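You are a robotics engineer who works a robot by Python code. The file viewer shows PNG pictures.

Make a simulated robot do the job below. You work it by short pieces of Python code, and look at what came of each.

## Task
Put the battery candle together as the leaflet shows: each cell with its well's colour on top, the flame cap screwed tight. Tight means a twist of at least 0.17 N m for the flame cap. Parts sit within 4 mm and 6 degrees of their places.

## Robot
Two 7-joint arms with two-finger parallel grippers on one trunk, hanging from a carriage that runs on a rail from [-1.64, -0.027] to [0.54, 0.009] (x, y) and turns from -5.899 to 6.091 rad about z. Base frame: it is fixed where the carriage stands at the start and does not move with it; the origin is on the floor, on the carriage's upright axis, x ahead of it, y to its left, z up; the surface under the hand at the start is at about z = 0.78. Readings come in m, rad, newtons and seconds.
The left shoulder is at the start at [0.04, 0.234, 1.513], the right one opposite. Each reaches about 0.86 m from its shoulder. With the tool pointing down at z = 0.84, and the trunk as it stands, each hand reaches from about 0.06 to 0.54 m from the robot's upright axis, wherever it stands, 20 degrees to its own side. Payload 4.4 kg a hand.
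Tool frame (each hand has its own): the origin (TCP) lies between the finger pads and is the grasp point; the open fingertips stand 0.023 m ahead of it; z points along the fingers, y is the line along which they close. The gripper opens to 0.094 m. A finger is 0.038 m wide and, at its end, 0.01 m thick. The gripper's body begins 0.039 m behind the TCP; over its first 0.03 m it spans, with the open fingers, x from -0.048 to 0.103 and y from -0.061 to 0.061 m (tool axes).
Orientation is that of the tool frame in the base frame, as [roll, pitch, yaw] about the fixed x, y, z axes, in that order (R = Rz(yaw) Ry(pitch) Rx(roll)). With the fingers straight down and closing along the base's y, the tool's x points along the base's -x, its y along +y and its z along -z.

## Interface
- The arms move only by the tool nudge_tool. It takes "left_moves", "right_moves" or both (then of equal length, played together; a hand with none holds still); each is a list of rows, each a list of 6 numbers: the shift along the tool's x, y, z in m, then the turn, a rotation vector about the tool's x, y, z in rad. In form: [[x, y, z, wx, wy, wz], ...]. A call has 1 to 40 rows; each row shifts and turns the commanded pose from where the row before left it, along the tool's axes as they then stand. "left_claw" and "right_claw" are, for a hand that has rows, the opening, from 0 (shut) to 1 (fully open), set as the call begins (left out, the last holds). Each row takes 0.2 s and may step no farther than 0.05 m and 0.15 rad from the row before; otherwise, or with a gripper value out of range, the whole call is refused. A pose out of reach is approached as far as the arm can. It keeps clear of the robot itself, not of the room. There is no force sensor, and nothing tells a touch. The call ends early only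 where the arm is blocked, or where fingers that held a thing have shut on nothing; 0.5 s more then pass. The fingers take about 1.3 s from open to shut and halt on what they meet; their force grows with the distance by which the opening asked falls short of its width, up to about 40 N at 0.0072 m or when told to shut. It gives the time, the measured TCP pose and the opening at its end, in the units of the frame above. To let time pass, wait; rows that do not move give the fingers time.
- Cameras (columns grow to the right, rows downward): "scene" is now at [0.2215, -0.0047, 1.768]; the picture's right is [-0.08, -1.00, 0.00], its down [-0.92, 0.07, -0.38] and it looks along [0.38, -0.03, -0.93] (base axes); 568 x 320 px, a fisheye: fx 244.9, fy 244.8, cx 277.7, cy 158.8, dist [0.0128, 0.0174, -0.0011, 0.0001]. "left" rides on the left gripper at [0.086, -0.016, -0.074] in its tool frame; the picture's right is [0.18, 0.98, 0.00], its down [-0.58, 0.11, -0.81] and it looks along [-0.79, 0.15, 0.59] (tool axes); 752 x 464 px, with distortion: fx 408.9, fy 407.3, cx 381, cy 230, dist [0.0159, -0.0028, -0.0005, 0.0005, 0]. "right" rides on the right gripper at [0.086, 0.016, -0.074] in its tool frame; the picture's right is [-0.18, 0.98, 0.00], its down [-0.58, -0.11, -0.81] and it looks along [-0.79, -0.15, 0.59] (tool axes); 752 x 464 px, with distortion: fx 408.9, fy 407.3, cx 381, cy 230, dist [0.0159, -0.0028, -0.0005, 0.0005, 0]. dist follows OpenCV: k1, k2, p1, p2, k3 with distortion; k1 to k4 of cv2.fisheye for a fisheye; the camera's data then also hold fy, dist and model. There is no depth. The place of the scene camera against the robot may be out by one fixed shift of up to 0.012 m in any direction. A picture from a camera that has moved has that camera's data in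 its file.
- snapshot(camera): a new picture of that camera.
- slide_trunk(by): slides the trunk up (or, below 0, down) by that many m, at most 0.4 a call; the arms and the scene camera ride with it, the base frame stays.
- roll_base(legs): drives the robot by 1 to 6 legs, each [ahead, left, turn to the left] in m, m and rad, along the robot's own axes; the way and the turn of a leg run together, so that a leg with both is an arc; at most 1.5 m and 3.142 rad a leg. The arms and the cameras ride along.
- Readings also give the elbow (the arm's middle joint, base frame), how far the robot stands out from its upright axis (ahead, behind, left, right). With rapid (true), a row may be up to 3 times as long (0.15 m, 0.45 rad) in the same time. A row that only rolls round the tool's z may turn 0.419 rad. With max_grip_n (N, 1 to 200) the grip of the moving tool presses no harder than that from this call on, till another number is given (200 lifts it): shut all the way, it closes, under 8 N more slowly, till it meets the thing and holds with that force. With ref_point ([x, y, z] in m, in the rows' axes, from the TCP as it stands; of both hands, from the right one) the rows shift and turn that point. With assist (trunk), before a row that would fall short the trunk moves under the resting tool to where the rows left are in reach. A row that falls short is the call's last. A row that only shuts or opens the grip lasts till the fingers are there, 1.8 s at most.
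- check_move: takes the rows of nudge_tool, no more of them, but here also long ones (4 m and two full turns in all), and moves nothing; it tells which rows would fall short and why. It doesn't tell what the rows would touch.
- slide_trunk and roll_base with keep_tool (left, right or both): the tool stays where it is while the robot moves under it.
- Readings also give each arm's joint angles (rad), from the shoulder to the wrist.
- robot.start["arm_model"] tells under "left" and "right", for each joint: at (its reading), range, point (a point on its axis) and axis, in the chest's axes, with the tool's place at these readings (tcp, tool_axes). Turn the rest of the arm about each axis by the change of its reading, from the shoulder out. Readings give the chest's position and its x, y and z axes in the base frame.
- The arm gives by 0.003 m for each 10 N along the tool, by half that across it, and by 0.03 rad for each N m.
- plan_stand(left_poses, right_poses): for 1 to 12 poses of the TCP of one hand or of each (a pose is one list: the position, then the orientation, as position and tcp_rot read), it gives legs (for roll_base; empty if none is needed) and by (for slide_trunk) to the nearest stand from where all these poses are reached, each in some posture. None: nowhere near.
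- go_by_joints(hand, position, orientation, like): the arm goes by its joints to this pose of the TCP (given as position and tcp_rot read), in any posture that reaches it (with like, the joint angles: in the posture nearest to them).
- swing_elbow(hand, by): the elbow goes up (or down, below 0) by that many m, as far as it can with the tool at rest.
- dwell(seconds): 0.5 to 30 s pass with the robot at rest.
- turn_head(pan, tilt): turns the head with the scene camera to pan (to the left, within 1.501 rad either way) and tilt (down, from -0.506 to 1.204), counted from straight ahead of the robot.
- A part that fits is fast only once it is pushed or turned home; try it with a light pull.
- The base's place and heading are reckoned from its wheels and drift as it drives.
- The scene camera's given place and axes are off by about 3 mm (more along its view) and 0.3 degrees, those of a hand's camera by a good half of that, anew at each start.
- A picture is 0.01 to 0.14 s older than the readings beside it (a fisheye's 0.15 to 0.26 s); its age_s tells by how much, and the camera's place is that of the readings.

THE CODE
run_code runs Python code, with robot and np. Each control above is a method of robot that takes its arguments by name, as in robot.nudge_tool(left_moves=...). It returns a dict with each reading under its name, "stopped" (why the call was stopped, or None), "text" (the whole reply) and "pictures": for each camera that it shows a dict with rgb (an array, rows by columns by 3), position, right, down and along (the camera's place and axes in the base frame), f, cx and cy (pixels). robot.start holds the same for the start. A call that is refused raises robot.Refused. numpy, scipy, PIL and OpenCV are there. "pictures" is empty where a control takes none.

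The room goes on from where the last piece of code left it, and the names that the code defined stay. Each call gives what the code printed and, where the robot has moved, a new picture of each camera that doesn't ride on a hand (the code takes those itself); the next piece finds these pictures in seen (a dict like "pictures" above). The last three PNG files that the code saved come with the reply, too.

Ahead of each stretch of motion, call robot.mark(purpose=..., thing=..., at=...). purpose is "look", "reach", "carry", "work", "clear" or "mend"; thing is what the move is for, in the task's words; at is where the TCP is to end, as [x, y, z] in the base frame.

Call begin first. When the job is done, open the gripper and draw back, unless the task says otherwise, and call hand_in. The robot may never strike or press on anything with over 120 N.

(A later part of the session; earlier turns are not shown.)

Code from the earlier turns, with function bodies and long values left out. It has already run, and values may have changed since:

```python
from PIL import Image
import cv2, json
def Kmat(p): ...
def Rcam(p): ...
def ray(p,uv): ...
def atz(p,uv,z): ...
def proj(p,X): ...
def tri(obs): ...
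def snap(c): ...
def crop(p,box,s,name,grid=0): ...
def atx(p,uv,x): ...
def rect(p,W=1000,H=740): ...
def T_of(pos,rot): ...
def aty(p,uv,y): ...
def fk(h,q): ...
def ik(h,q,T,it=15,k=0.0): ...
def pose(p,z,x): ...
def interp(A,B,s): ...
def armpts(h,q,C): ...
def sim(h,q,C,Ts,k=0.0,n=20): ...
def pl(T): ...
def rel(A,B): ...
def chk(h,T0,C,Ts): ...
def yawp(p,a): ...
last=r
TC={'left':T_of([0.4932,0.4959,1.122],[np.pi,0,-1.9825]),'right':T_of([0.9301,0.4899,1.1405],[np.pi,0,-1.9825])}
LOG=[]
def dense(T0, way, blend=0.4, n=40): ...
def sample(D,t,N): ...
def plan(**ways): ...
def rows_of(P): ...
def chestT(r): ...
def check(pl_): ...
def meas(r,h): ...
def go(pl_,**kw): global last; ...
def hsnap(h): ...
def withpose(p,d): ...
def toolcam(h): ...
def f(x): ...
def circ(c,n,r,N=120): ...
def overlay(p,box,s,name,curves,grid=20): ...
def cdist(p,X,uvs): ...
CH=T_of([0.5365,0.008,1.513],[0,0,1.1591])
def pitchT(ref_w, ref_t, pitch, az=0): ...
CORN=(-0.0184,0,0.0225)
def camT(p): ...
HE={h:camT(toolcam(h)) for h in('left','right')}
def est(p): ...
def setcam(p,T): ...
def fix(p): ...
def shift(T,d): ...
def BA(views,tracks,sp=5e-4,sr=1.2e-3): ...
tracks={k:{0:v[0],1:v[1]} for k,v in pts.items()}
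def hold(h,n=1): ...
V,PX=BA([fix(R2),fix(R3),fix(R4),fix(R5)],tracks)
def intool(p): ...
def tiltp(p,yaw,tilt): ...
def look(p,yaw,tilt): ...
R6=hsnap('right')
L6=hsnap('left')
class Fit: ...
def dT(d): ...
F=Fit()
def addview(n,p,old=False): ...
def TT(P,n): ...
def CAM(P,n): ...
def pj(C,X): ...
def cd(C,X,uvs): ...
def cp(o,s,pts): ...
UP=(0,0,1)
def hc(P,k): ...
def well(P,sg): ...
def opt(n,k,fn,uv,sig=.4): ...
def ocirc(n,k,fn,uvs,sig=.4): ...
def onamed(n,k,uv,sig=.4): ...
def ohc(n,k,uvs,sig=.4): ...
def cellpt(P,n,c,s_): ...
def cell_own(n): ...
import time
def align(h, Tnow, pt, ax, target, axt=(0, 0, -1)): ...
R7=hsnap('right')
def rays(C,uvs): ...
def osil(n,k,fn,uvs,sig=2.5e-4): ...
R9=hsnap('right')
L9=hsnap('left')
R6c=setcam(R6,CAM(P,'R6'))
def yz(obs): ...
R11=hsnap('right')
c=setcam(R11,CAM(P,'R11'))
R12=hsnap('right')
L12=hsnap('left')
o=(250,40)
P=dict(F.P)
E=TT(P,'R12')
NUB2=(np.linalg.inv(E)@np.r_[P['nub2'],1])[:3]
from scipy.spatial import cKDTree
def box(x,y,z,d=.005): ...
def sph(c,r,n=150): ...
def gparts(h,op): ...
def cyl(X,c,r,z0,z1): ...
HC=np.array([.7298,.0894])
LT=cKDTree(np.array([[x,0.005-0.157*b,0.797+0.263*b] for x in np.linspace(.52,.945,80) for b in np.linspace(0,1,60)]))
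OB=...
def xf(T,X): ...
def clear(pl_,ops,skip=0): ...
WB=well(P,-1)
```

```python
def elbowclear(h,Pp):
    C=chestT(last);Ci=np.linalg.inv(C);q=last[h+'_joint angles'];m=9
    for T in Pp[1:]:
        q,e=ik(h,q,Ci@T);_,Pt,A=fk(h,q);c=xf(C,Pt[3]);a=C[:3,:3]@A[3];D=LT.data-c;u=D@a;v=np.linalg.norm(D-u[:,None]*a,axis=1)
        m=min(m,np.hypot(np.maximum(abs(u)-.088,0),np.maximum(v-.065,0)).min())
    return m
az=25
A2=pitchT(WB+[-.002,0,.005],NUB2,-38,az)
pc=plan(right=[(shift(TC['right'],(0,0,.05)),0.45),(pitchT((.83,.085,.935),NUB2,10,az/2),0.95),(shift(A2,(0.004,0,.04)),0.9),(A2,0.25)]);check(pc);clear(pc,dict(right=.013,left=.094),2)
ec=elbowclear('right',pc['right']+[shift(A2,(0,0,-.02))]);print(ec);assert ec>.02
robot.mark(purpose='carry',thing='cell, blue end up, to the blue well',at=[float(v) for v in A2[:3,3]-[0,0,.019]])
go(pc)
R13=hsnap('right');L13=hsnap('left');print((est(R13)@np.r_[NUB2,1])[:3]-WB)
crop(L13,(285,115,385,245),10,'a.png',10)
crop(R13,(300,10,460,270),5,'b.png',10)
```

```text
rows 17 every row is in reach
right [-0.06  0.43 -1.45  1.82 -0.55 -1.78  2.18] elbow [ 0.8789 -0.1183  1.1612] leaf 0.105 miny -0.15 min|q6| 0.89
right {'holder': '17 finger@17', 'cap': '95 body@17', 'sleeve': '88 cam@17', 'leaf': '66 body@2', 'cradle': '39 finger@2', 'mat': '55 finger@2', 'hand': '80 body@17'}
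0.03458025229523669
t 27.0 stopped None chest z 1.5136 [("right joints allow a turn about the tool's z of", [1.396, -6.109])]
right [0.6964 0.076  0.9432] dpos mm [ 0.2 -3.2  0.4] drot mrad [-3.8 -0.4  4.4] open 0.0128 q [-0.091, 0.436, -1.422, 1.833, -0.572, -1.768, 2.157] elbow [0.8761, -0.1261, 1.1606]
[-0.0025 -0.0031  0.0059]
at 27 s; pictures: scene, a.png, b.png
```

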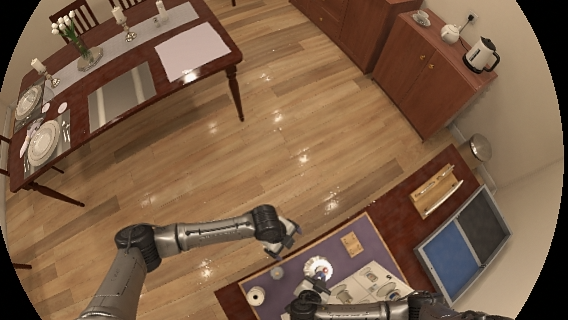

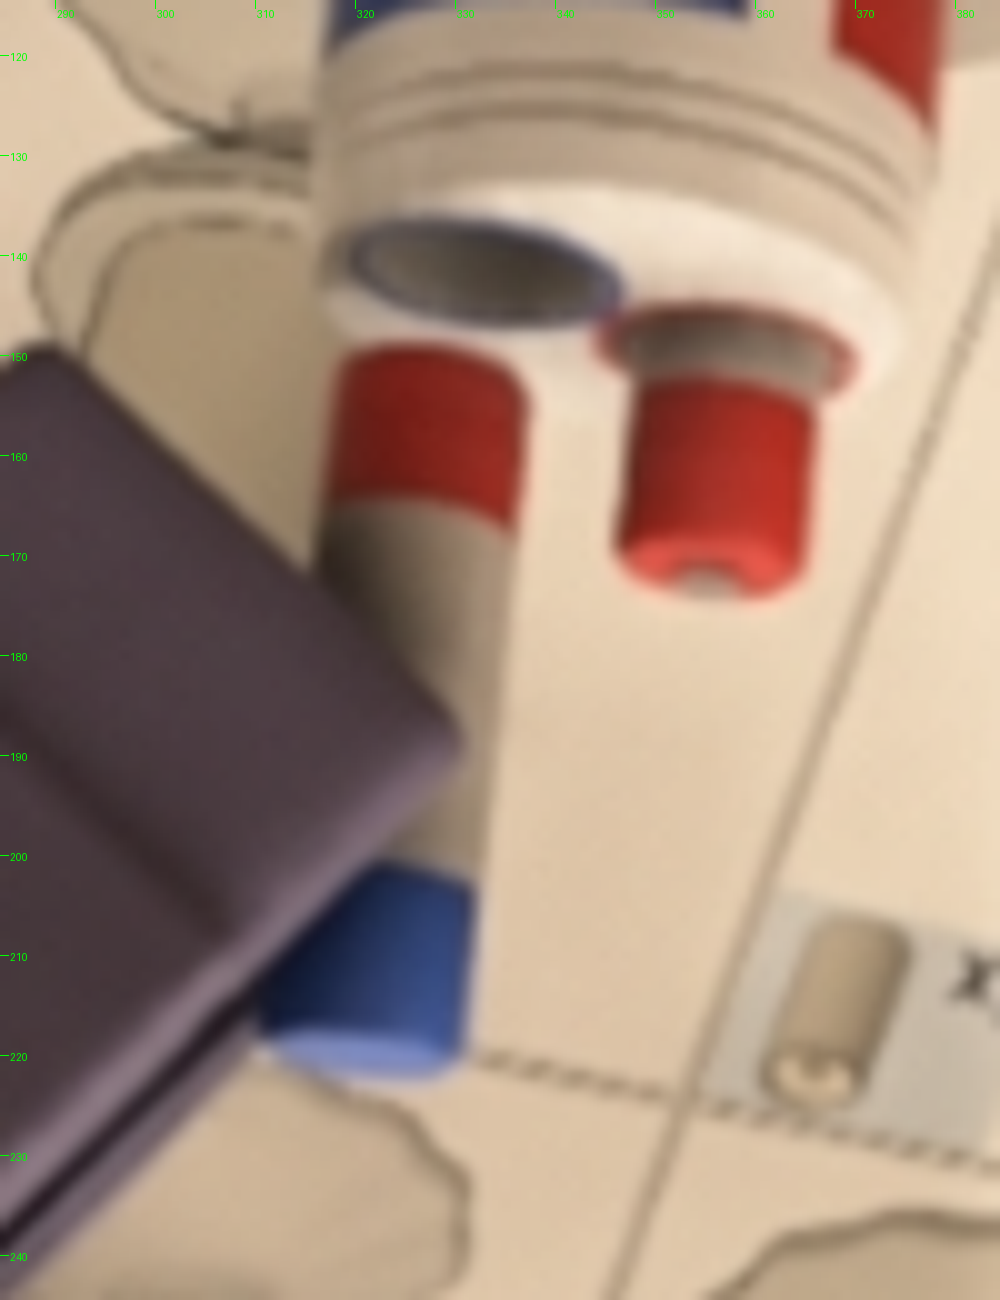

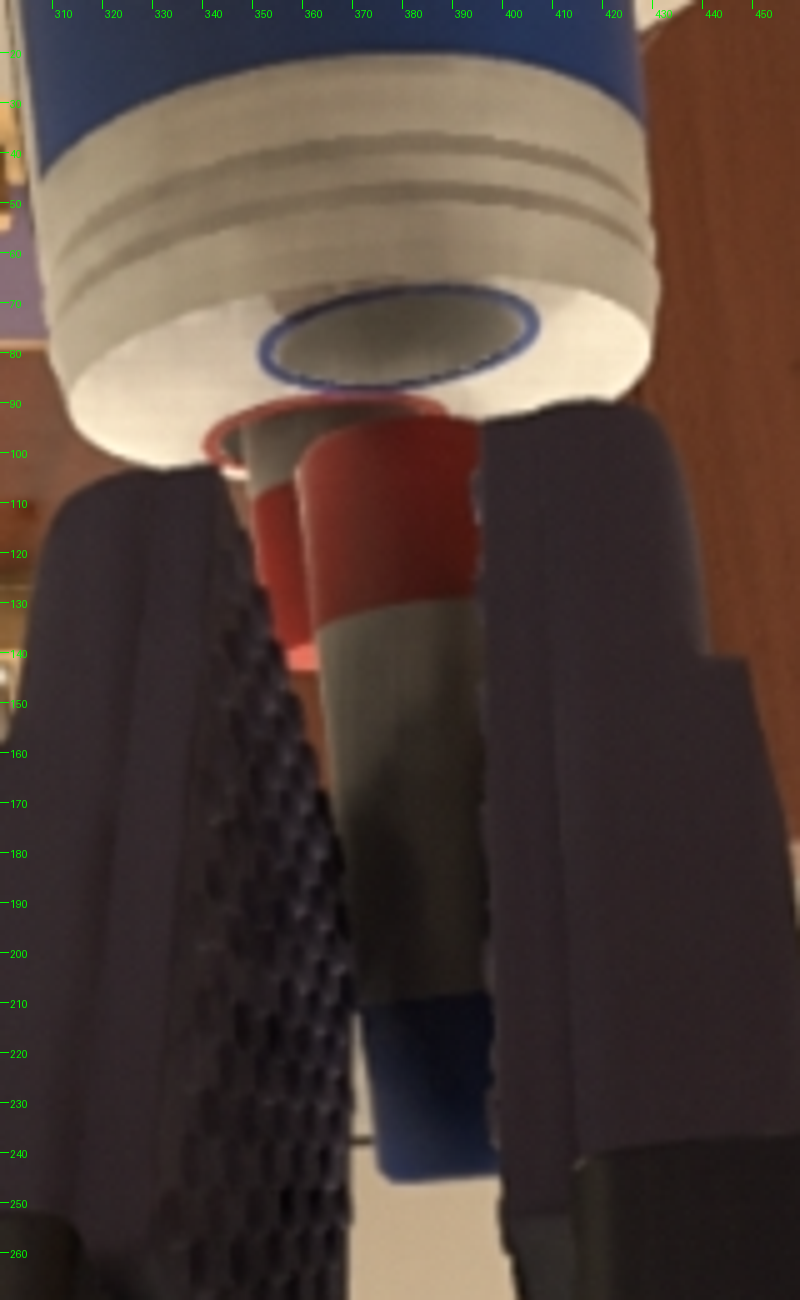

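```python
addview('R13',R13);addview('L13',L13)
F.par('c2',(NUB2[0],0,NUB2[2],np.radians(52)),[2e-3,2e-4,2e-3,.02])
o=(285,115)
opt('L13','blue',lambda P:well(P,-1),cp(o,10,(484,274)),.25);opt('L13','red',lambda P:well(P,1),cp(o,10,(724,353)),.4)
osil('L13','sil',lambda P:(*cellpt(P,'R13','c2',0),P['cell'][1]),cp(o,10,[(336,390),(322,500),(529,420),(514,540),(495,720),(476,900),(464,1030)]))
ocirc('L13','cbot',lambda P:circ(*cellpt(P,'R13','c2',.001),P['cell'][1]),cp(o,10,[(350,353),(410,341),(470,349),(515,375)]))
opt('L13','ctop',lambda P:cellpt(P,'R13','c2',P['cell'][0])[0],cp(o,10,(365,1054)),.5)
o=(300,10)
ocirc('R13','bluering',lambda P:circ(well(P,-1),UP,P['ring'][0]),cp(o,5,[(264,354),(300,318),(370,293),(440,287),(510,298),(533,324),(500,358),(430,382),(350,388),(290,378)]))
ohc('R13','bt',cp(o,5,[(45,178),(130,117),(250,72),(400,52),(520,64),(610,100)]))
ohc('R13','top',cp(o,5,[(68,410),(110,355),(200,310),(560,283),(630,310),(652,345),(620,392),(100,452)]),.6)
osil('R13','sil',lambda P:(*cellpt(P,'R13','c2',0),P['cell'][1]),cp(o,5,[(297,480),(313,625),(334,810),(359,1020),(375,1160)]))
ocirc('R13','cbot',lambda P:circ(*cellpt(P,'R13','c2',.001),P['cell'][1]),cp(o,5,[(305,447),(350,425),(410,415),(470,419)]))
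F.solve(free=['v_R13','v_L13','c2','hold','top','bt','well','ring','v_R7','v_L7','v_L6','v_R6','c1','cell','he_left','he_right'],show=['hold','top','well','c2','cell','v_R13','v_L13'])
P=dict(F.P);b,ax=cellpt(P,'R13','c2',0);print(well(P,-1),1e3*(b-well(P,-1)),ax)
```

```text
cost 102.10295067063801 411 {'R2:nub1': 0.7, 'R3:nub1': 0.5, 'R4:nub1': 0.5, 'R2:nub2': 0.6, 'R3:nub2': 0.9, 'R4:nub2': 0.6, 'R5:nub2': 3.4, 'R2:plA': 0.3, 'R3:plA': 0.7, 'R4:plA': 1.6, 'R5:plA': 0.8, 'R2:plB': 0.3, 'R3:plB': 0.8, 'R4:plB': 0.5, 'R5:plB': 0.2, 'R2:plC': 0.5, 'R3:plC': 0.4, 'R2:ch2b': 0.3, 'R3:ch2b': 0.4, 'R4:ch2b': 0.0, 'R5:ch2b': 0.2, 'R2:ch2far': 0.7, 'R3:ch2far': 0.6, 'R2:leaf': 0.8, 'R3:leaf': 0.2, 'R4:leaf': 0.6, 'L6:nub2': 0.5, 'L6:plA': 2.0, 'L6:plB': 0.4, 'L6:plC': 0.9, 'L0:nub1': 0.4, 'L0:nub2': 0.6, 'R0:nub1': 0.1, 'L0:plB': 1.0, 'R0:plB': 1.1, 'L0:flame': 0.4, 'R6:flame': 0.2, 'L6:top': 1.0, 'L6:bt': 0.4, 'L6:bb': 0.2, 'L6:dish': 0.8, 'rb': 0.4, 'L6:red': 0.4, 'L6:blue': 0.6, 'R6:top': 1.3, 'R6:bt': 0.6, 'R0:top': 0.5, 'R0:red': 0.5, 'R0:dish': 0.5, 'L0:dish': 0.4, 'padR': 0.7, 'padL': 0.2, 'R6:nub': 0.7, 'R6:cbot': 0.8, 'R6:ctop': 0.8, 'L6:nub': 0.5, 'L6:cbot': 0.5, 'L7:blue': 0.6, 'L7:redring': 0.8, 'L7:bluering': 0.7, 'L7:nub': 0.6, 'L7:sil': 1.0, 'R7:redring': 0.7, 'R7:dish': 0.9, 'R11:plA': 0.3, 'R11:plB': 0.4, 'R11:plC': 0.2, 'L7:leaf': 1.0, 'R2:ch1far': 0.5, 'R3:ch1far': 0.6, 'R11:ch1far': 0.2, 'R11:c2': 0.5, 'L6:c2': 1.7, 'R12:plA': 0.9, 'R12:plB': 0.1, 'R12:plC': 0.7, 'R12:ch1far': 0.4, 'L13:blue': 0.3, 'L13:red': 0.5, 'L13:sil': 0.5, 'L13:cbot': 0.7, 'L13:ctop': 0.9, 'R13:bluering': 0.4, 'R13:bt': 0.9, 'R13:top': 0.6, 'R13:sil': 0.3, 'R13:cbot': 0.5}
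hold [729.8  89.3] +- [0.2 0.2]
top [900.5  21.2] +- [0.1 0.1]
well [9.9 0.1] +- [0.1 0.1]
c2 [  3.7  -0.3  44.  910.1] +- [0.3 0.1 0.4 5.6]
cell [49.3  6.8] +- [0.2 0.1]
v_R13 [-1.   1.2 -0.3 -0.7 -0.1  0.3] +- [0.3 0.2 0.4 1.3 1.2 1.2]
v_L13 [ 0.2 -0.1  0.1 -0.1  0.2  0.1] +- [0.4 0.3 0.4 1.1 1.1 1.2]
[0.7199 0.0892 0.9005] [-2.0989 -1.6968  7.0424] [-0.0024  0.0021  1.    ]
at 27 s; pictures: none, as the robot has not moved
```

```python
go(plan(right=[(shift(TC['right'],(.0021,.0017,-.0062)),0.08)]))
R14=hsnap('right');L14=hsnap('left');print(1e3*(est(R14)[:3,3]-est(R13)[:3,3]))
crop(L14,(295,115,385,185),12,'a.png',10)
crop(R14,(330,40,430,130),10,'b.png',10)
```

```text
t 27.8 stopped None chest z 1.5136 [("right joints allow a turn about the tool's z of", [1.396, -6.109])]
right [0.6986 0.0785 0.9369] dpos mm [ 0.3 -2.4  0.3] drot mrad [-4.9  0.1  3.8] open 0.0128 q [-0.089, 0.435, -1.417, 1.808, -0.567, -1.745, 2.164] elbow [0.8756, -0.1235, 1.1629]
[ 2.4602  2.0141 -6.7681]
at 28 s; pictures: scene, a.png, b.png
```

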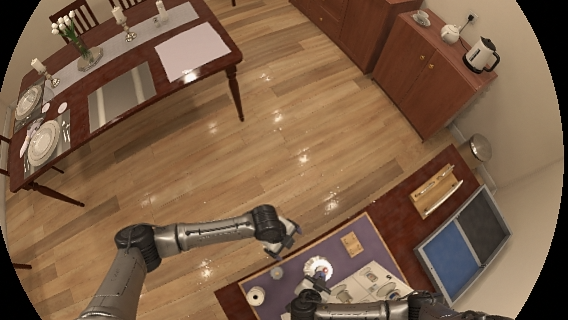

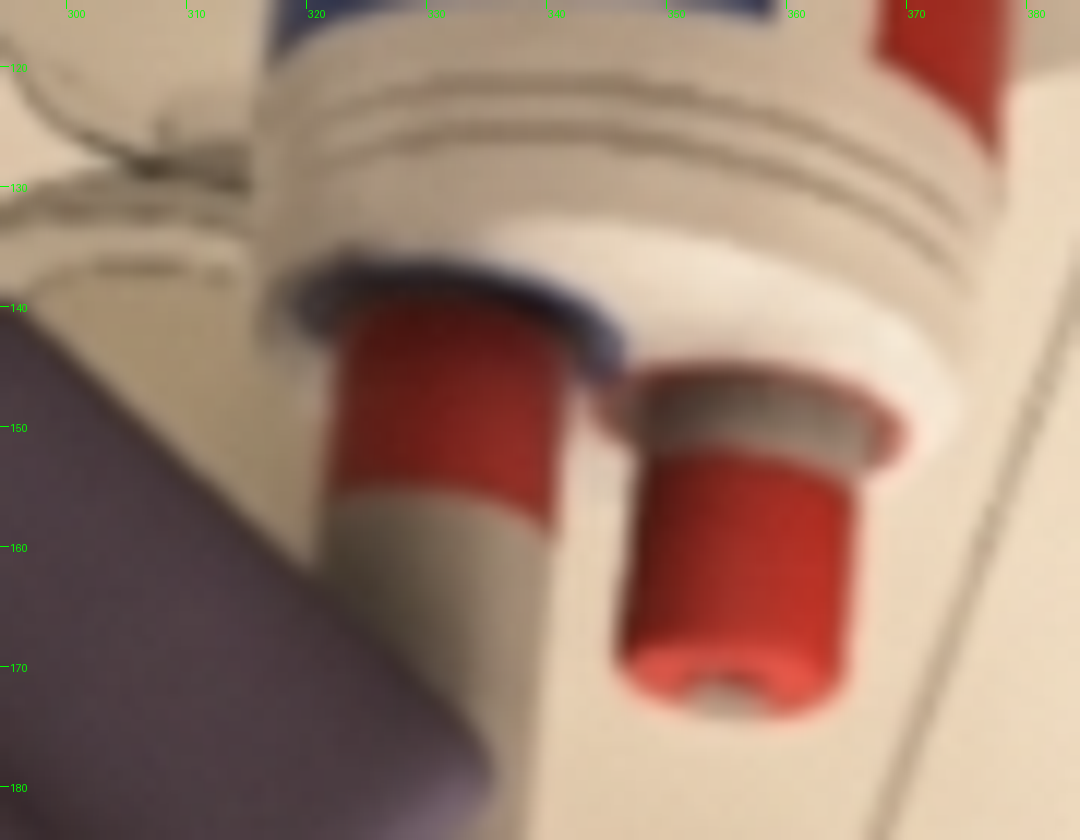

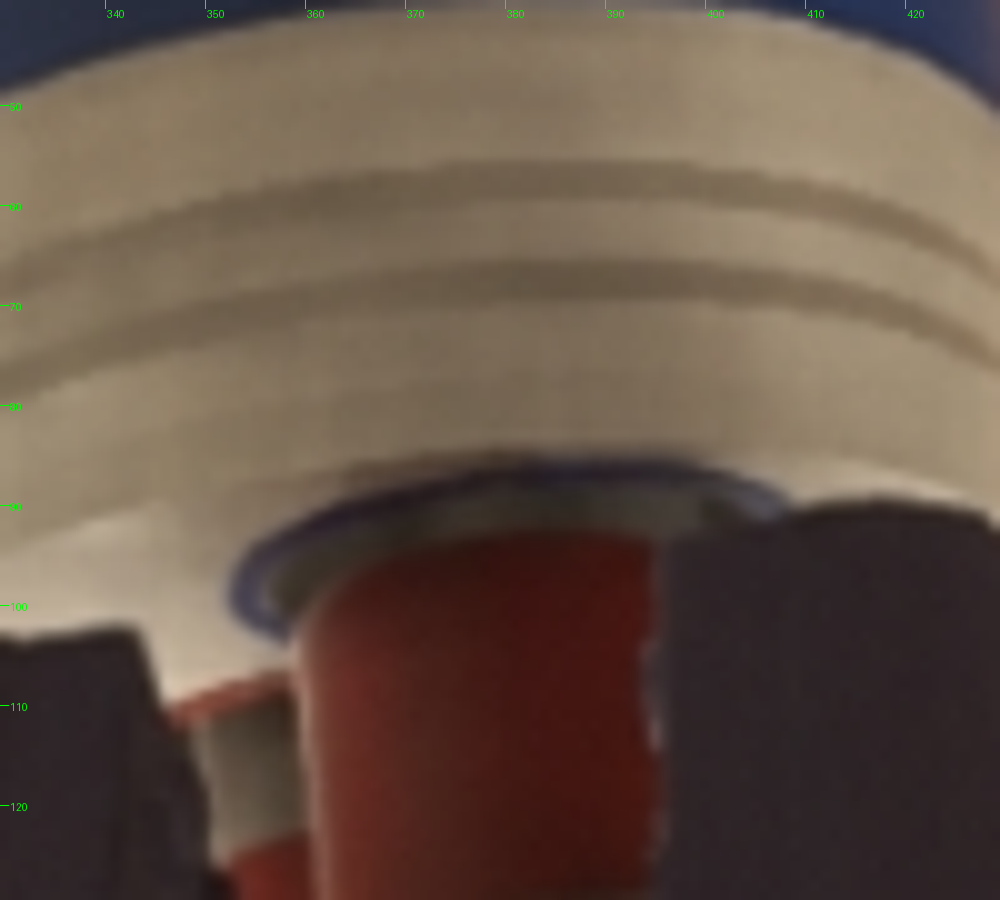

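```python
pc=plan(right=[(shift(TC['right'],(0,0,-.0155)),0.1)]);clear(pc,dict(right=.013,left=.094))
go(pc)
L15=hsnap('left');im1=crop(L15,(285,60,405,240),6,'a.png')
robot.mark(purpose='clear',thing='cell in the blue well',at=[float(v) for v in TC['right'][:3,3]])
dz=last['right_position'][2]-TC['right'][2,3]
if last['stopped'] is None and dz<0.003:
    go(hold('right',2),right_claw=0.24)
L16=hsnap('left');R16=hsnap('right');im2=crop(L16,(285,60,405,240),6,'a.png')
im=Image.new('RGB',(1440,1080));im.paste(im1.rotate(180),(0,0));im.paste(im2.rotate(180),(720,0));im.save('a.png')
```

```text
right {'holder': '-0 finger@4', 'cap': '79 body@4', 'sleeve': '79 cam@4', 'leaf': '77 body@4', 'cradle': '163 finger@4', 'mat': '97 finger@4', 'hand': '79 body@4'}
t 28.9 stopped None chest z 1.5131 [("right joints allow a turn about the tool's z of", [1.396, -6.109])]
right [0.6995 0.0791 0.9214] dpos mm [ 1.2 -1.8  0.3] drot mrad [-7.1 -0.9  2. ] open 0.0128 q [-0.077, 0.422, -1.428, 1.751, -0.553, -1.712, 2.194] elbow [0.8748, -0.1206, 1.1589]
t 29.9 stopped None chest z 1.5132 [("right joints allow a turn about the tool's z of", [1.396, -6.109])]
right [0.6994 0.0799 0.9212] dpos mm [ 1.1 -1.   0.1] drot mrad [ 3.9 -3.5  4.9] open 0.0228 q [-0.077, 0.422, -1.429, 1.747, -0.562, -1.71, 2.197] elbow [0.8748, -0.1206, 1.1589]
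at 30 s; pictures: scene, a.png
```

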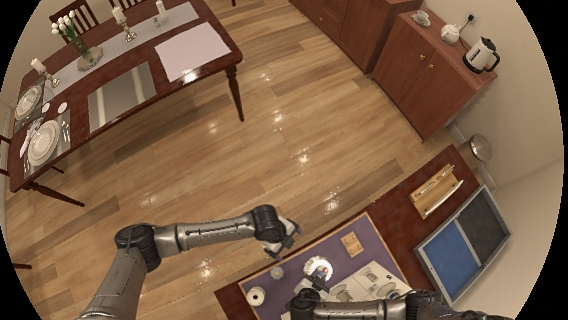

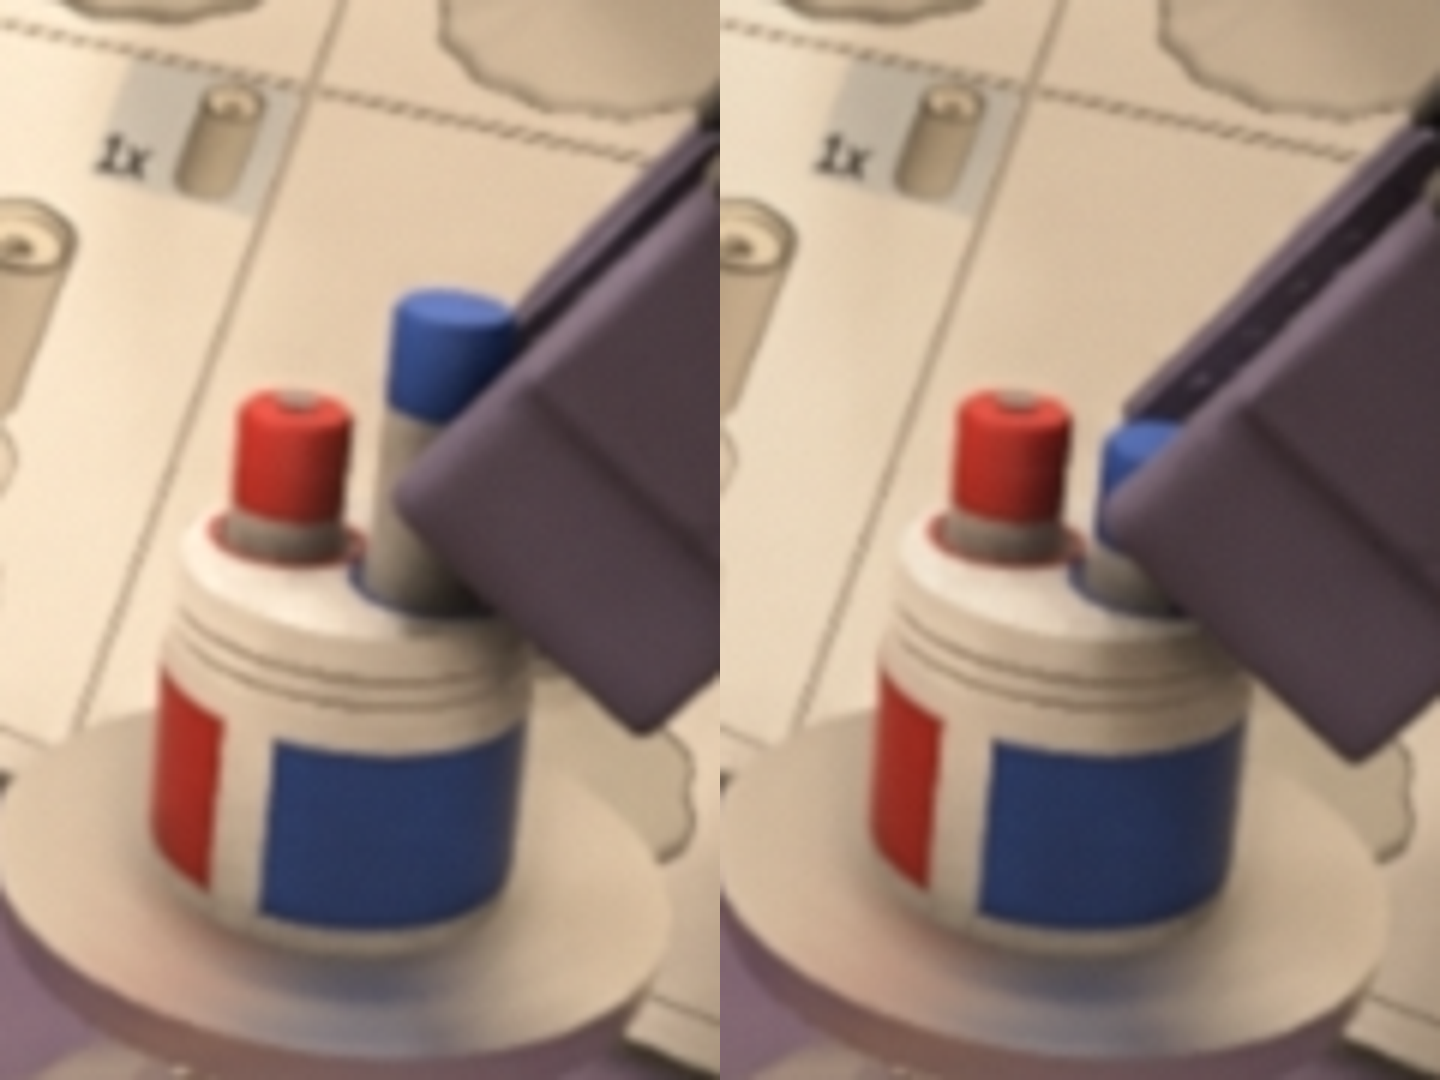

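```python
crop(R6,(410,55,550,250),7,'a.png',10)
crop(R7,(430,10,620,260),5,'b.png',10)
def rect2(p,x0,x1,v0,v1,ppm=4500):
    W=int((x0-x1)*ppm);H=int((v1-v0)*ppm);u,v=np.meshgrid(np.linspace(x0,x1,W),np.linspace(v1,v0,H))
    X=np.stack([u,0.004-0.505*v,0.7985+0.863*v],-1);uv=proj(p,X.reshape(-1,3)).reshape(H,W,2).astype(np.float32)
    return cv2.remap(p['rgb'],uv[...,0],uv[...,1],cv2.INTER_CUBIC)
Image.fromarray(rect2(R6c,.84,.52,0,.27)).save('c.png')
```

```text
at 30 s; pictures: a.png, b.png, c.png
```

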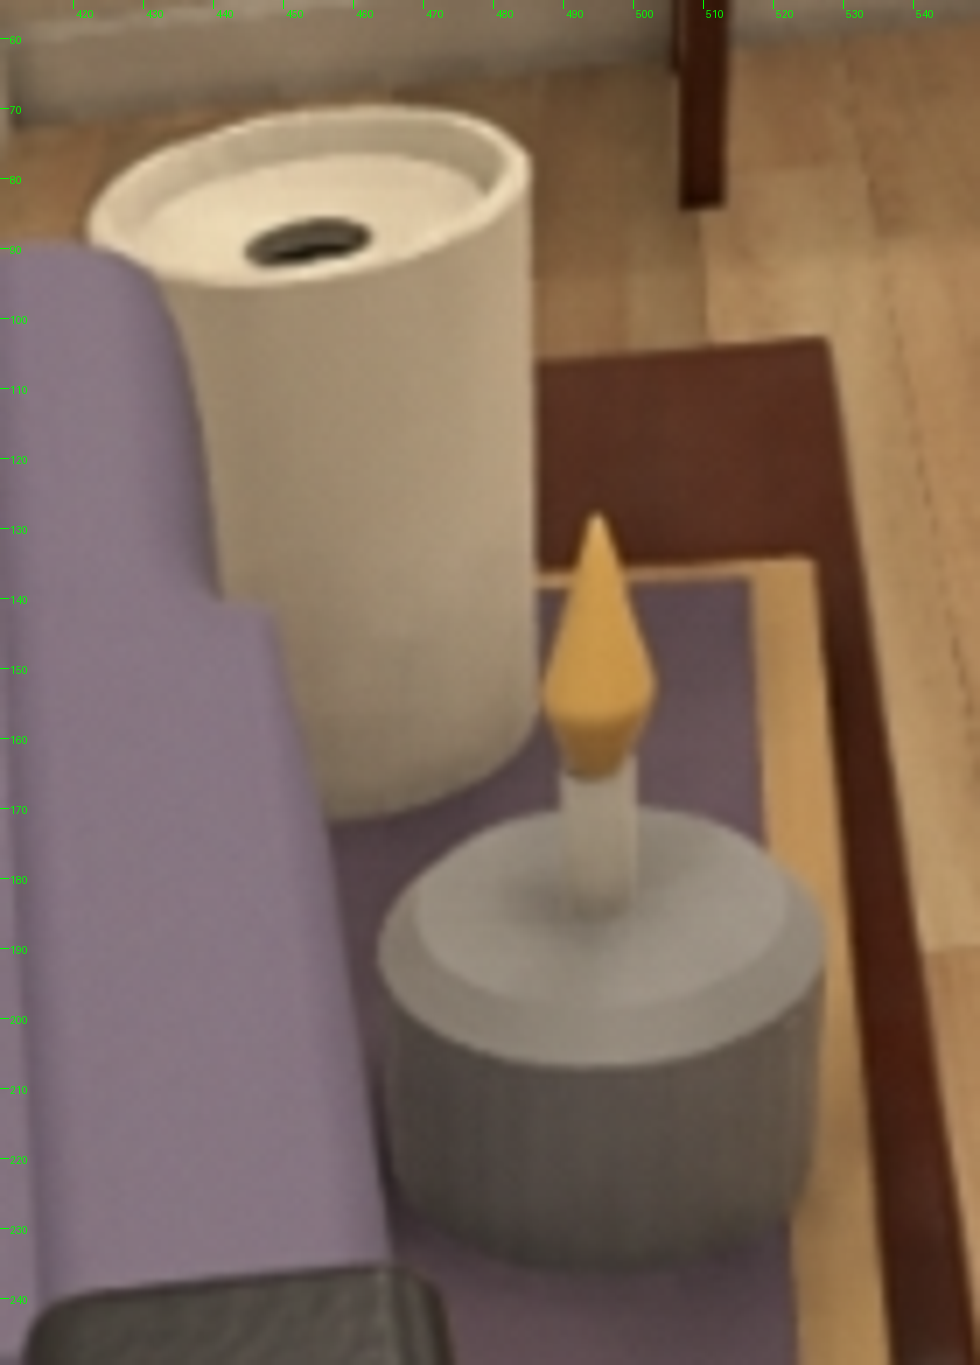

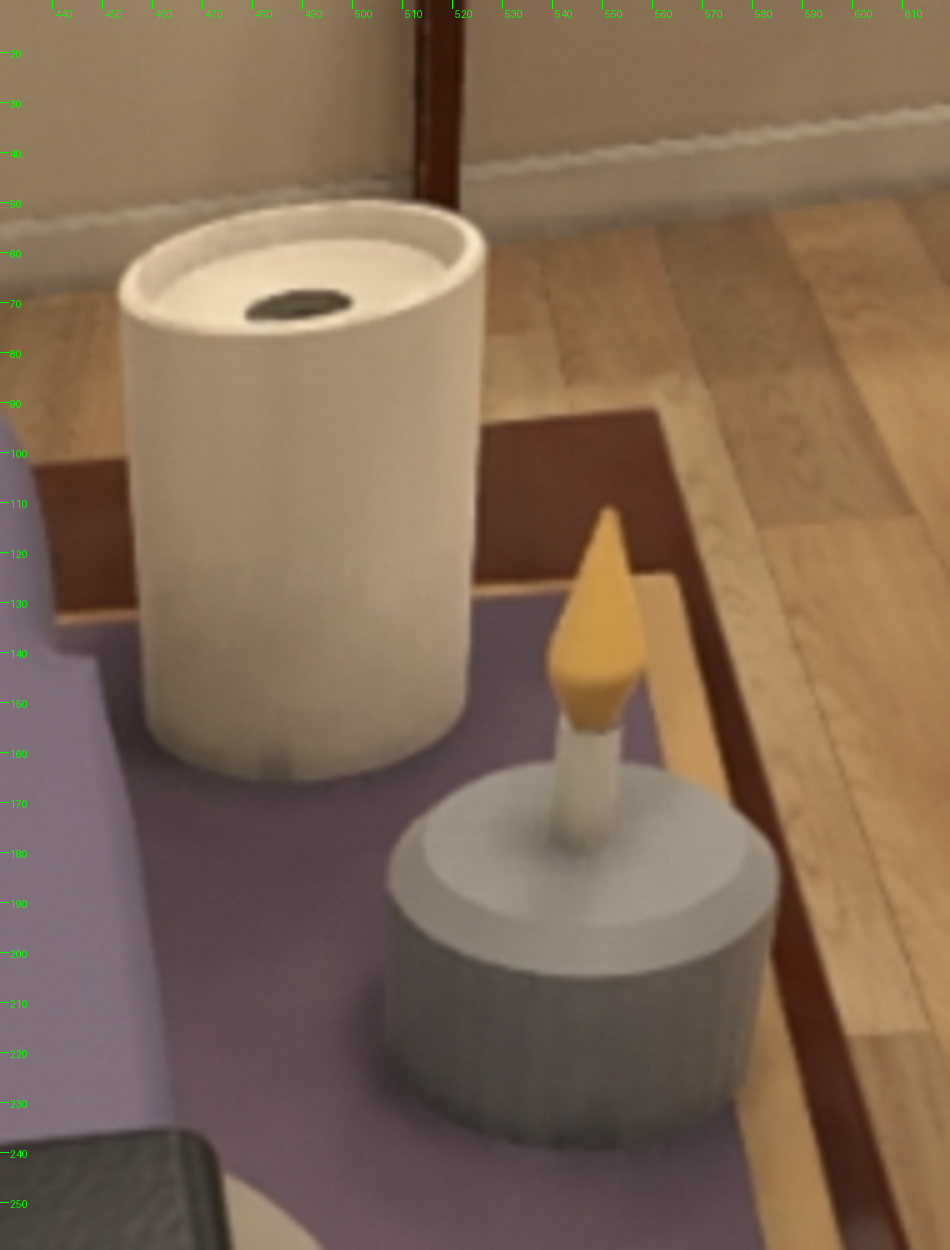

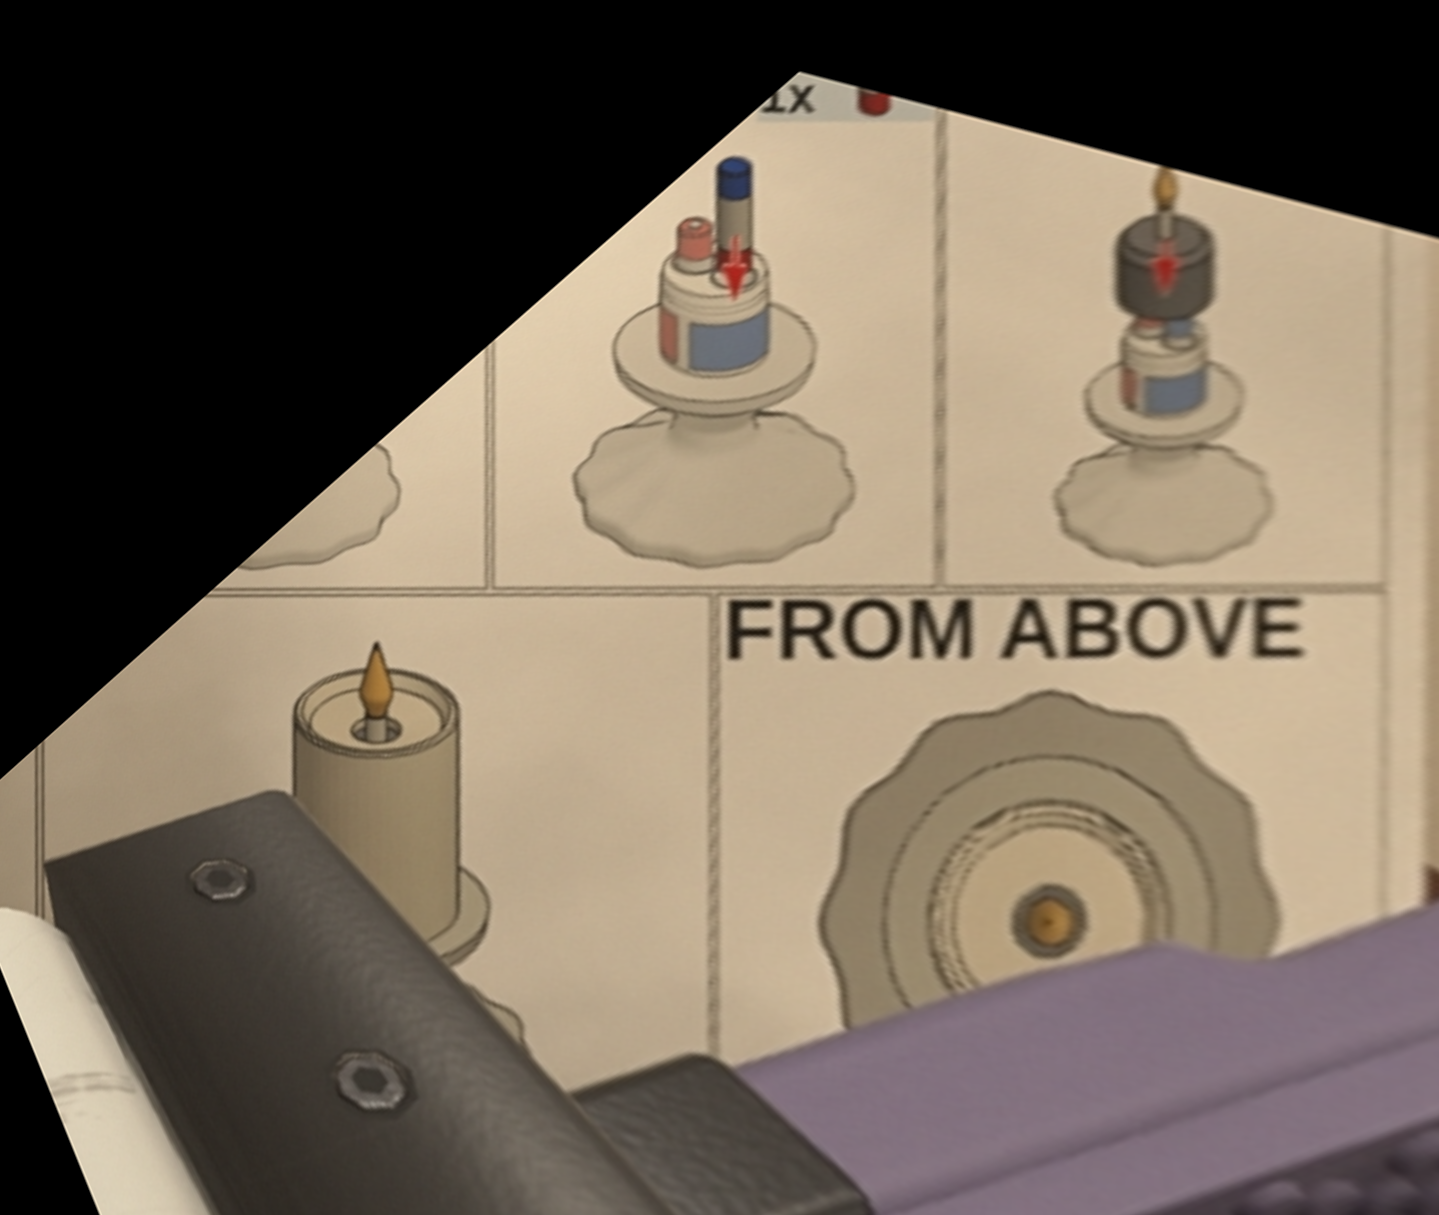

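```python
F.par('cap',(.59,.157));F.par('capsh',(.828,.025));F.par('captop',(.832,.021));F.par('matz',.793);F.par('slv',(.478,.115));F.par('slvtop',(.885,.03));F.par('hole',(.878,.009))
def cc(c,k): return lambda P:circ((*P[c],P[k][0]),UP,P[k][1])
def cb(c,k): return lambda P:circ((*P[c],P['matz'][0]),UP,P[k][1])
o=(410,55)
ocirc('R6','capsh',cc('cap','capsh'),cp(o,7,[(378,955),(400,1008),(480,1052),(600,1068),(720,1050),(800,1000),(828,940)]))
ocirc('R6','captop',cc('cap','captop'),cp(o,7,[(414,915),(480,985),(600,1004),(720,977),(787,900),(720,823),(520,817)]),.6)
ocirc('R6','capbot',cb('cap','capsh'),cp(o,7,[(420,1212),(600,1266),(780,1208),(810,1150)]),1)
ocirc('R6','slvtop',cc('slv','slvtop'),cp(o,7,[(87,225),(140,160),(250,117),(380,102),(480,119),(531,168),(450,245),(350,277),(240,288)]),.5)
ocirc('R6','slvbot',cb('slv','slvtop'),cp(o,7,[(340,823),(420,810),(490,776),(533,725)]),.6)
ocirc('R6','hole',cc('slv','hole'),cp(o,7,[(244,252),(372,236),(310,219),(300,267)]))
o=(430,10)
onamed('R7','flame',cp(o,5,(610,506)),.6)
ocirc('R7','capsh',cc('cap','capsh'),cp(o,5,[(387,878),(420,933),(500,968),(590,977),(690,960),(760,920),(780,875)]))
ocirc('R7','captop',cc('cap','captop'),cp(o,5,[(424,842),(480,906),(580,925),(690,903),(748,838),(680,774),(510,770)]),.6)
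ocirc('R7','capbot',cb('cap','capsh'),cp(o,5,[(440,1115),(570,1149),(700,1122),(738,1088)]),1)
ocirc('R7','slvtop',cc('slv','slvtop'),cp(o,5,[(118,290),(160,243),(260,207),(370,198),(450,211),(488,248),(430,303),(330,330),(220,336)]),.5)
ocirc('R7','slvbot',cb('slv','slvtop'),cp(o,5,[(148,728),(200,766),(290,781),(390,762),(460,715)]),.6)
o=(180,0)
ocirc('L0','capsh',cc('cap','capsh'),cp(o,5,[(346,295),(380,228),(460,204),(560,245),(611,345),(580,415),(510,442),(390,395)]),.6)
ocirc('L0','captop',cc('cap','captop'),cp(o,5,[(367,310),(450,241),(540,277),(588,365)]),.6)
ocirc('L0','slvtop',cc('slv','slvtop'),cp(o,5,[(85,4),(130,20),(180,25),(225,19),(262,2)]),.6)
F.res['flamec']=lambda P:(P['flame'][:2]-P['cap'])/3e-4
t0=time.time();F.solve(show=['hold','top','bt','dish','cap','capsh','captop','flame','matz','slv','slvtop','hole','he_left','he_right']);print(time.time()-t0)
P=dict(F.P);c=setcam(L6,CAM(P,'L6'))
overlay(c,(270,0,440,170),7,'a.png',[circ((*P['hold'],z),UP,r_) for z,r_ in((.8622,.0412),(.855,.0412),(.794,.058))])
```

```text
cost 122.3190265684363 499 {'R2:nub1': 0.8, 'R3:nub1': 0.4, 'R4:nub1': 0.5, 'R2:nub2': 0.6, 'R3:nub2': 0.9, 'R4:nub2': 0.6, 'R5:nub2': 3.4, 'R2:plA': 0.4, 'R3:plA': 0.7, 'R4:plA': 1.7, 'R5:plA': 0.8, 'R2:plB': 0.3, 'R3:plB': 0.8, 'R4:plB': 0.5, 'R5:plB': 0.3, 'R2:plC': 0.5, 'R3:plC': 0.5, 'R2:ch2b': 0.3, 'R3:ch2b': 0.4, 'R4:ch2b': 0.1, 'R5:ch2b': 0.2, 'R2:ch2far': 0.7, 'R3:ch2far': 0.6, 'R2:leaf': 0.8, 'R3:leaf': 0.2, 'R4:leaf': 0.7, 'L6:nub2': 0.5, 'L6:plA': 2.1, 'L6:plB': 0.5, 'L6:plC': 0.8, 'L0:nub1': 0.4, 'L0:nub2': 0.6, 'R0:nub1': 0.3, 'L0:plB': 1.1, 'R0:plB': 1.4, 'L0:flame': 0.5, 'R6:flame': 0.4, 'L6:top': 1.0, 'L6:bt': 0.3, 'L6:bb': 0.3, 'L6:dish': 0.9, 'rb': 0.2, 'L6:red': 0.4, 'L6:blue': 0.6, 'R6:top': 1.1, 'R6:bt': 0.7, 'R0:top':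 0.5, 'R0:red': 0.6, 'R0:dish': 0.5, 'L0:dish': 0.5, 'padR': 0.6, 'padL': 0.2, 'R6:nub': 0.7, 'R6:cbot': 0.8, 'R6:ctop': 0.8, 'L6:nub': 0.4, 'L6:cbot': 0.5, 'L7:blue': 0.6, 'L7:redring': 0.8, 'L7:bluering': 0.7, 'L7:nub': 0.6, 'L7:sil': 0.9, 'R7:redring': 0.7, 'R7:dish': 0.9, 'R11:plA': 0.1, 'R11:plB': 0.5, 'R11:plC': 0.3, 'L7:leaf': 1.1, 'R2:ch1far': 0.5, 'R3:ch1far': 0.5, 'R11:ch1far': 0.4, 'R11:c2': 0.5, 'L6:c2': 1.7, 'R12:plA': 0.5, 'R12:plB': 0.0, 'R12:plC': 0.4, 'R12:ch1far': 0.2, 'L13:blue': 0.3, 'L13:red': 0.5, 'L13:sil': 0.5, 'L13:cbot': 0.7, 'L13:ctop': 0.9, 'R13:bluering': 0.4, 'R13:bt': 0.9, 'R13:top': 0.6, 'R13:sil': 0.3, 'R13:cbot': 0.5, 'R6:capsh': 0.5, 'R6:captop': 0.3, 'R6:capbot': 0.9, 'R6:slvtop': 1.1, 'R6:slvbot': 0.9, 'R6:hole': 0.3, 'R7:flame': 0.5, 'R7:capsh': 0.6, 'R7:captop': 0.6, 'R7:capbot': 0.1, 'R7:slvtop': 1.2, 'R7:slvbot': 0.4, 'L0:capsh': 0.3, 'L0:captop': 0.7, 'L0:slvtop': 0.4, 'flamec': 0.4}
hold [729.9  89. ] +- [0.3 0.3]
top [900.5  21.2] +- [0.3 0.1]
bt [887.2  22.2] +- [0.3 0.2]
dish [862.4  41.1] +- [0.3 0.1]
cap [589.7 156. ] +- [0.5 0.5]
capsh [823.3  25.7] +- [0.5 0.1]
captop [828.7  21. ] +- [0.5 0.2]
flame [589.8 156.1 878.3] +- [0.6 0.5 0.5]
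matz [792.7] +- [0.7]
slv [482.5 115.6] +- [0.7 0.6]
slvtop [875.6  30.7] +- [0.6 0.2]
hole [868.4   8.8] +- [0.6 0.3]
he_left [-0.3 -0.6 -1.1 -1.5 -1.3  0.8] +- [0.3 0.3 0.4 1.4 1.4 1.3]
he_right [ 0.1 -0.3  0.4  0.4 -1.3  0. ] +- [0.2 0.3 0.4 1.5 1.5 1.1]
30.657846689224243
at 30 s; pictures: a.png
```

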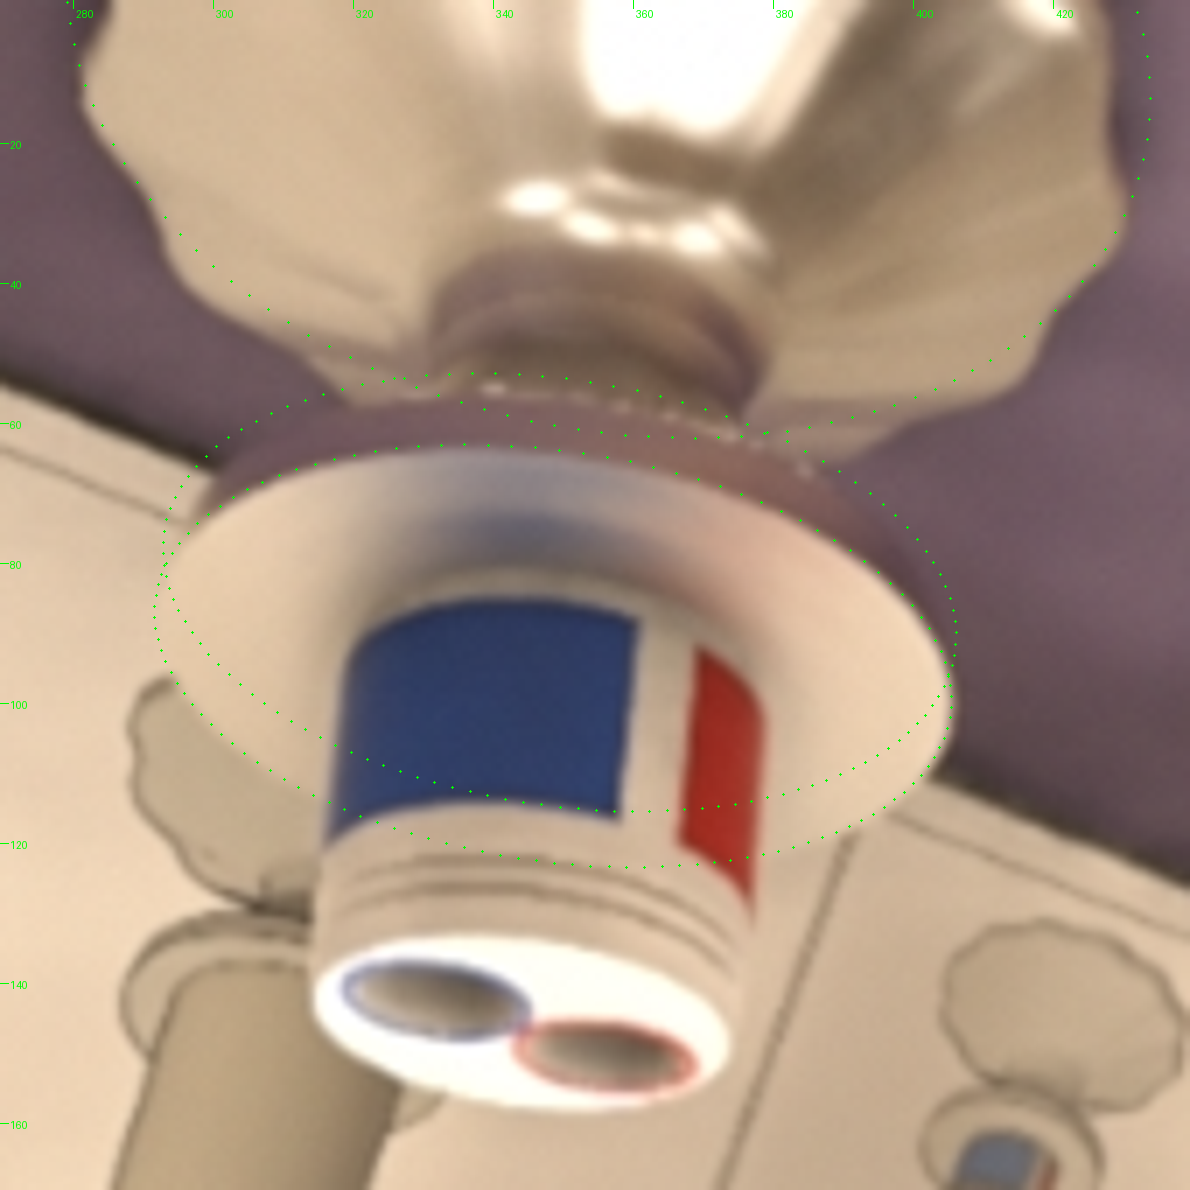

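```python
HC=P['hold'].copy();CAP=P['cap'].copy();SLV=P['slv'].copy()
OB['holder']=lambda X:np.minimum.reduce([cyl(X,HC,.0225,.86,.901),cyl(X,HC,.0412,.855,.8625),cyl(X,HC,.06,.79,.803),cyl(X,HC,.045,.79,.815),cyl(X,HC,.03,.79,.83),cyl(X,HC+[.01,0],.007,.9,.918),cyl(X,HC-[.01,0],.007,.9,.918)])
OB['cap']=lambda X:np.minimum(cyl(X,CAP,.0257,.79,.827),cyl(X,CAP,.006,.79,.879));OB['sleeve']=lambda X:cyl(X,SLV,.031,.79,.876)
c9=setcam(L9,CAM(P,'L7'));E9=est(R9);r9=[r for tcs,r in LOG if r['time']==17.6][0]
o9=setcam(R9,E9@HE['right'])
for a_,b_ in(((620-598/4,280-316/4),(654,260)),((620-855/4,280-228/4),(105.5,310))):
    X,e=tri([(c9,a_),(o9,b_)]);print('housing corner',xf(np.linalg.inv(E9),X),e)
_,Pt,A=fk('right',r9['right_joint angles']);a6=CH[:3,:3]@A[5];w=xf(E9,np.array([0,0,-.162]))
overlay(c9,(380,90,640,290),5,'a.png',[circ(w+s_*.035*a6,a6,.036) for s_ in(-1,0,1)]+[xf(E9,np.array([[x,y,z] for x in(-.048,) for y in(-.02,.02) for z in(-.039,-.065)]+[[x,y,z] for x in(-.031,.031) for y in(-.052,.052) for z in(-.039,-.095)]))])
HOLD=pitchT((*HC,.8624),(.004,0,.014),86,10)
for y0 in(-50,-65):
    GC=yawp((*CAP,.841),y0)
    zr=TC['right'][:3,2]
    pc=plan(right=[(shift(TC['right'],(0,0,.035)),0.5),(pitchT((*(HC+[.05,.008]),.955),(.004,0,.014),30,17),0.97),(shift(HOLD,(.03,.005,.022)),0.9)],left=[(look((.62,.21,.97),205,12),0.9),(shift(GC,(0,0,.075)),0.9),(shift(GC,(0,0,.025)),0.5)])
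    check(pc);clear(pc,dict(right=.094,left=.094),1);print(elbowclear('right',pc['right']))
    ON=yawp((*HC,.94),y0)
    Ls=[TC['left'],look((.62,.21,.97),205,12),GC,shift(GC,(0,0,.13)),shift(ON,(0,0,.04)),ON]+[yawp((*HC,.94),y0-20*i) for i in range(1,19)]
    Rs=[TC['right'],pitchT((*(HC+[.05,.008]),.955),(.004,0,.014),30,17)]+[HOLD]*(len(Ls)-2)
    print(robot.check_move(left_moves=rows_of(Ls),right_moves=rows_of(Rs))['text'])
clear(dict(left=Ls[5:],right=Rs[5:]),dict(right=.082,left=.051))
```

```text
housing corner [ 0.0266  0.0465 -0.0404] [array([ 0.7, -0.2]), array([-3.1, -2.1])]
housing corner [ 0.0262 -0.0469 -0.041 ] [array([-0.2,  0.2]), array([0.9, 1.1])]
rows 27 every row is in reach
right [ 0.13  0.45 -0.96  0.83  2.06 -1.6   0.63] elbow [ 0.9202 -0.0482  1.17  ] leaf 0.102 miny -0.14 min|q6| 1.05
left [-0.36 -0.02 -0.65  1.54 -0.24 -1.27  1.8 ] elbow [0.3174 0.0263 1.1546] leaf 0.198 miny 0.02 min|q6| 1.13
right {'holder': '11 finger@27', 'cap': '82 finger@1', 'sleeve': '95 cam@1', 'leaf': '59 finger@27', 'cradle': '31 body@27', 'mat': '42 body@27', 'hand': '44 finger@5'}
left {'holder': '41 cam@27', 'cap': '26 body@27', 'sleeve': '19 finger@27', 'leaf': '109 finger@27', 'cradle': '218 cam@27', 'mat': '49 finger@27', 'hand': '44 finger@5'}
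0.03616932525666465
every row is in reach
rows 26 every row is in reach
right [ 0.13  0.45 -0.96  0.83  2.06 -1.6   0.63] elbow [ 0.9203 -0.0481  1.17  ] leaf 0.102 miny -0.14 min|q6| 1.05
left [-0.32  0.04 -0.74  1.54 -0.19 -1.28  1.62] elbow [0.3062 0.0472 1.1496] leaf 0.198 miny 0.04 min|q6| 1.13
right {'holder': '11 finger@26', 'cap': '82 finger@1', 'sleeve': '95 cam@1', 'leaf': '59 finger@26', 'cradle': '31 body@26', 'mat': '42 body@26', 'hand': '46 finger@5'}
left {'holder': '56 cam@26', 'cap': '26 body@26', 'sleeve': '22 finger@26', 'leaf': '119 finger@26', 'cradle': '214 finger@26', 'mat': '49 finger@26', 'hand': '46 finger@5'}
0.036228050633993855
left hand would fall short: row 23 (row 23: joint 2, 7 at its end (1 is at the shoulder); short by 0.002 m and 0.122 rad; another posture of the arm reaches the last pose; with assist the robot looks for a place from which the rows are in reach)
left {'holder': '9 finger@1', 'cap': '115 finger@4', 'sleeve': '172 cam@7', 'leaf': '88 cam@2', 'cradle': '137 finger@2', 'mat': '123 finger@0', 'hand': '18 body@11'}
right {'holder': '-0 finger@0', 'cap': '100 finger@0', 'sleeve': '199 finger@0', 'leaf': '49 finger@0', 'cradle': '11 wrist@0', 'mat': '20 body@0', 'hand': '18 cam@11'}
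at 30 s; pictures: scene, a.png
```

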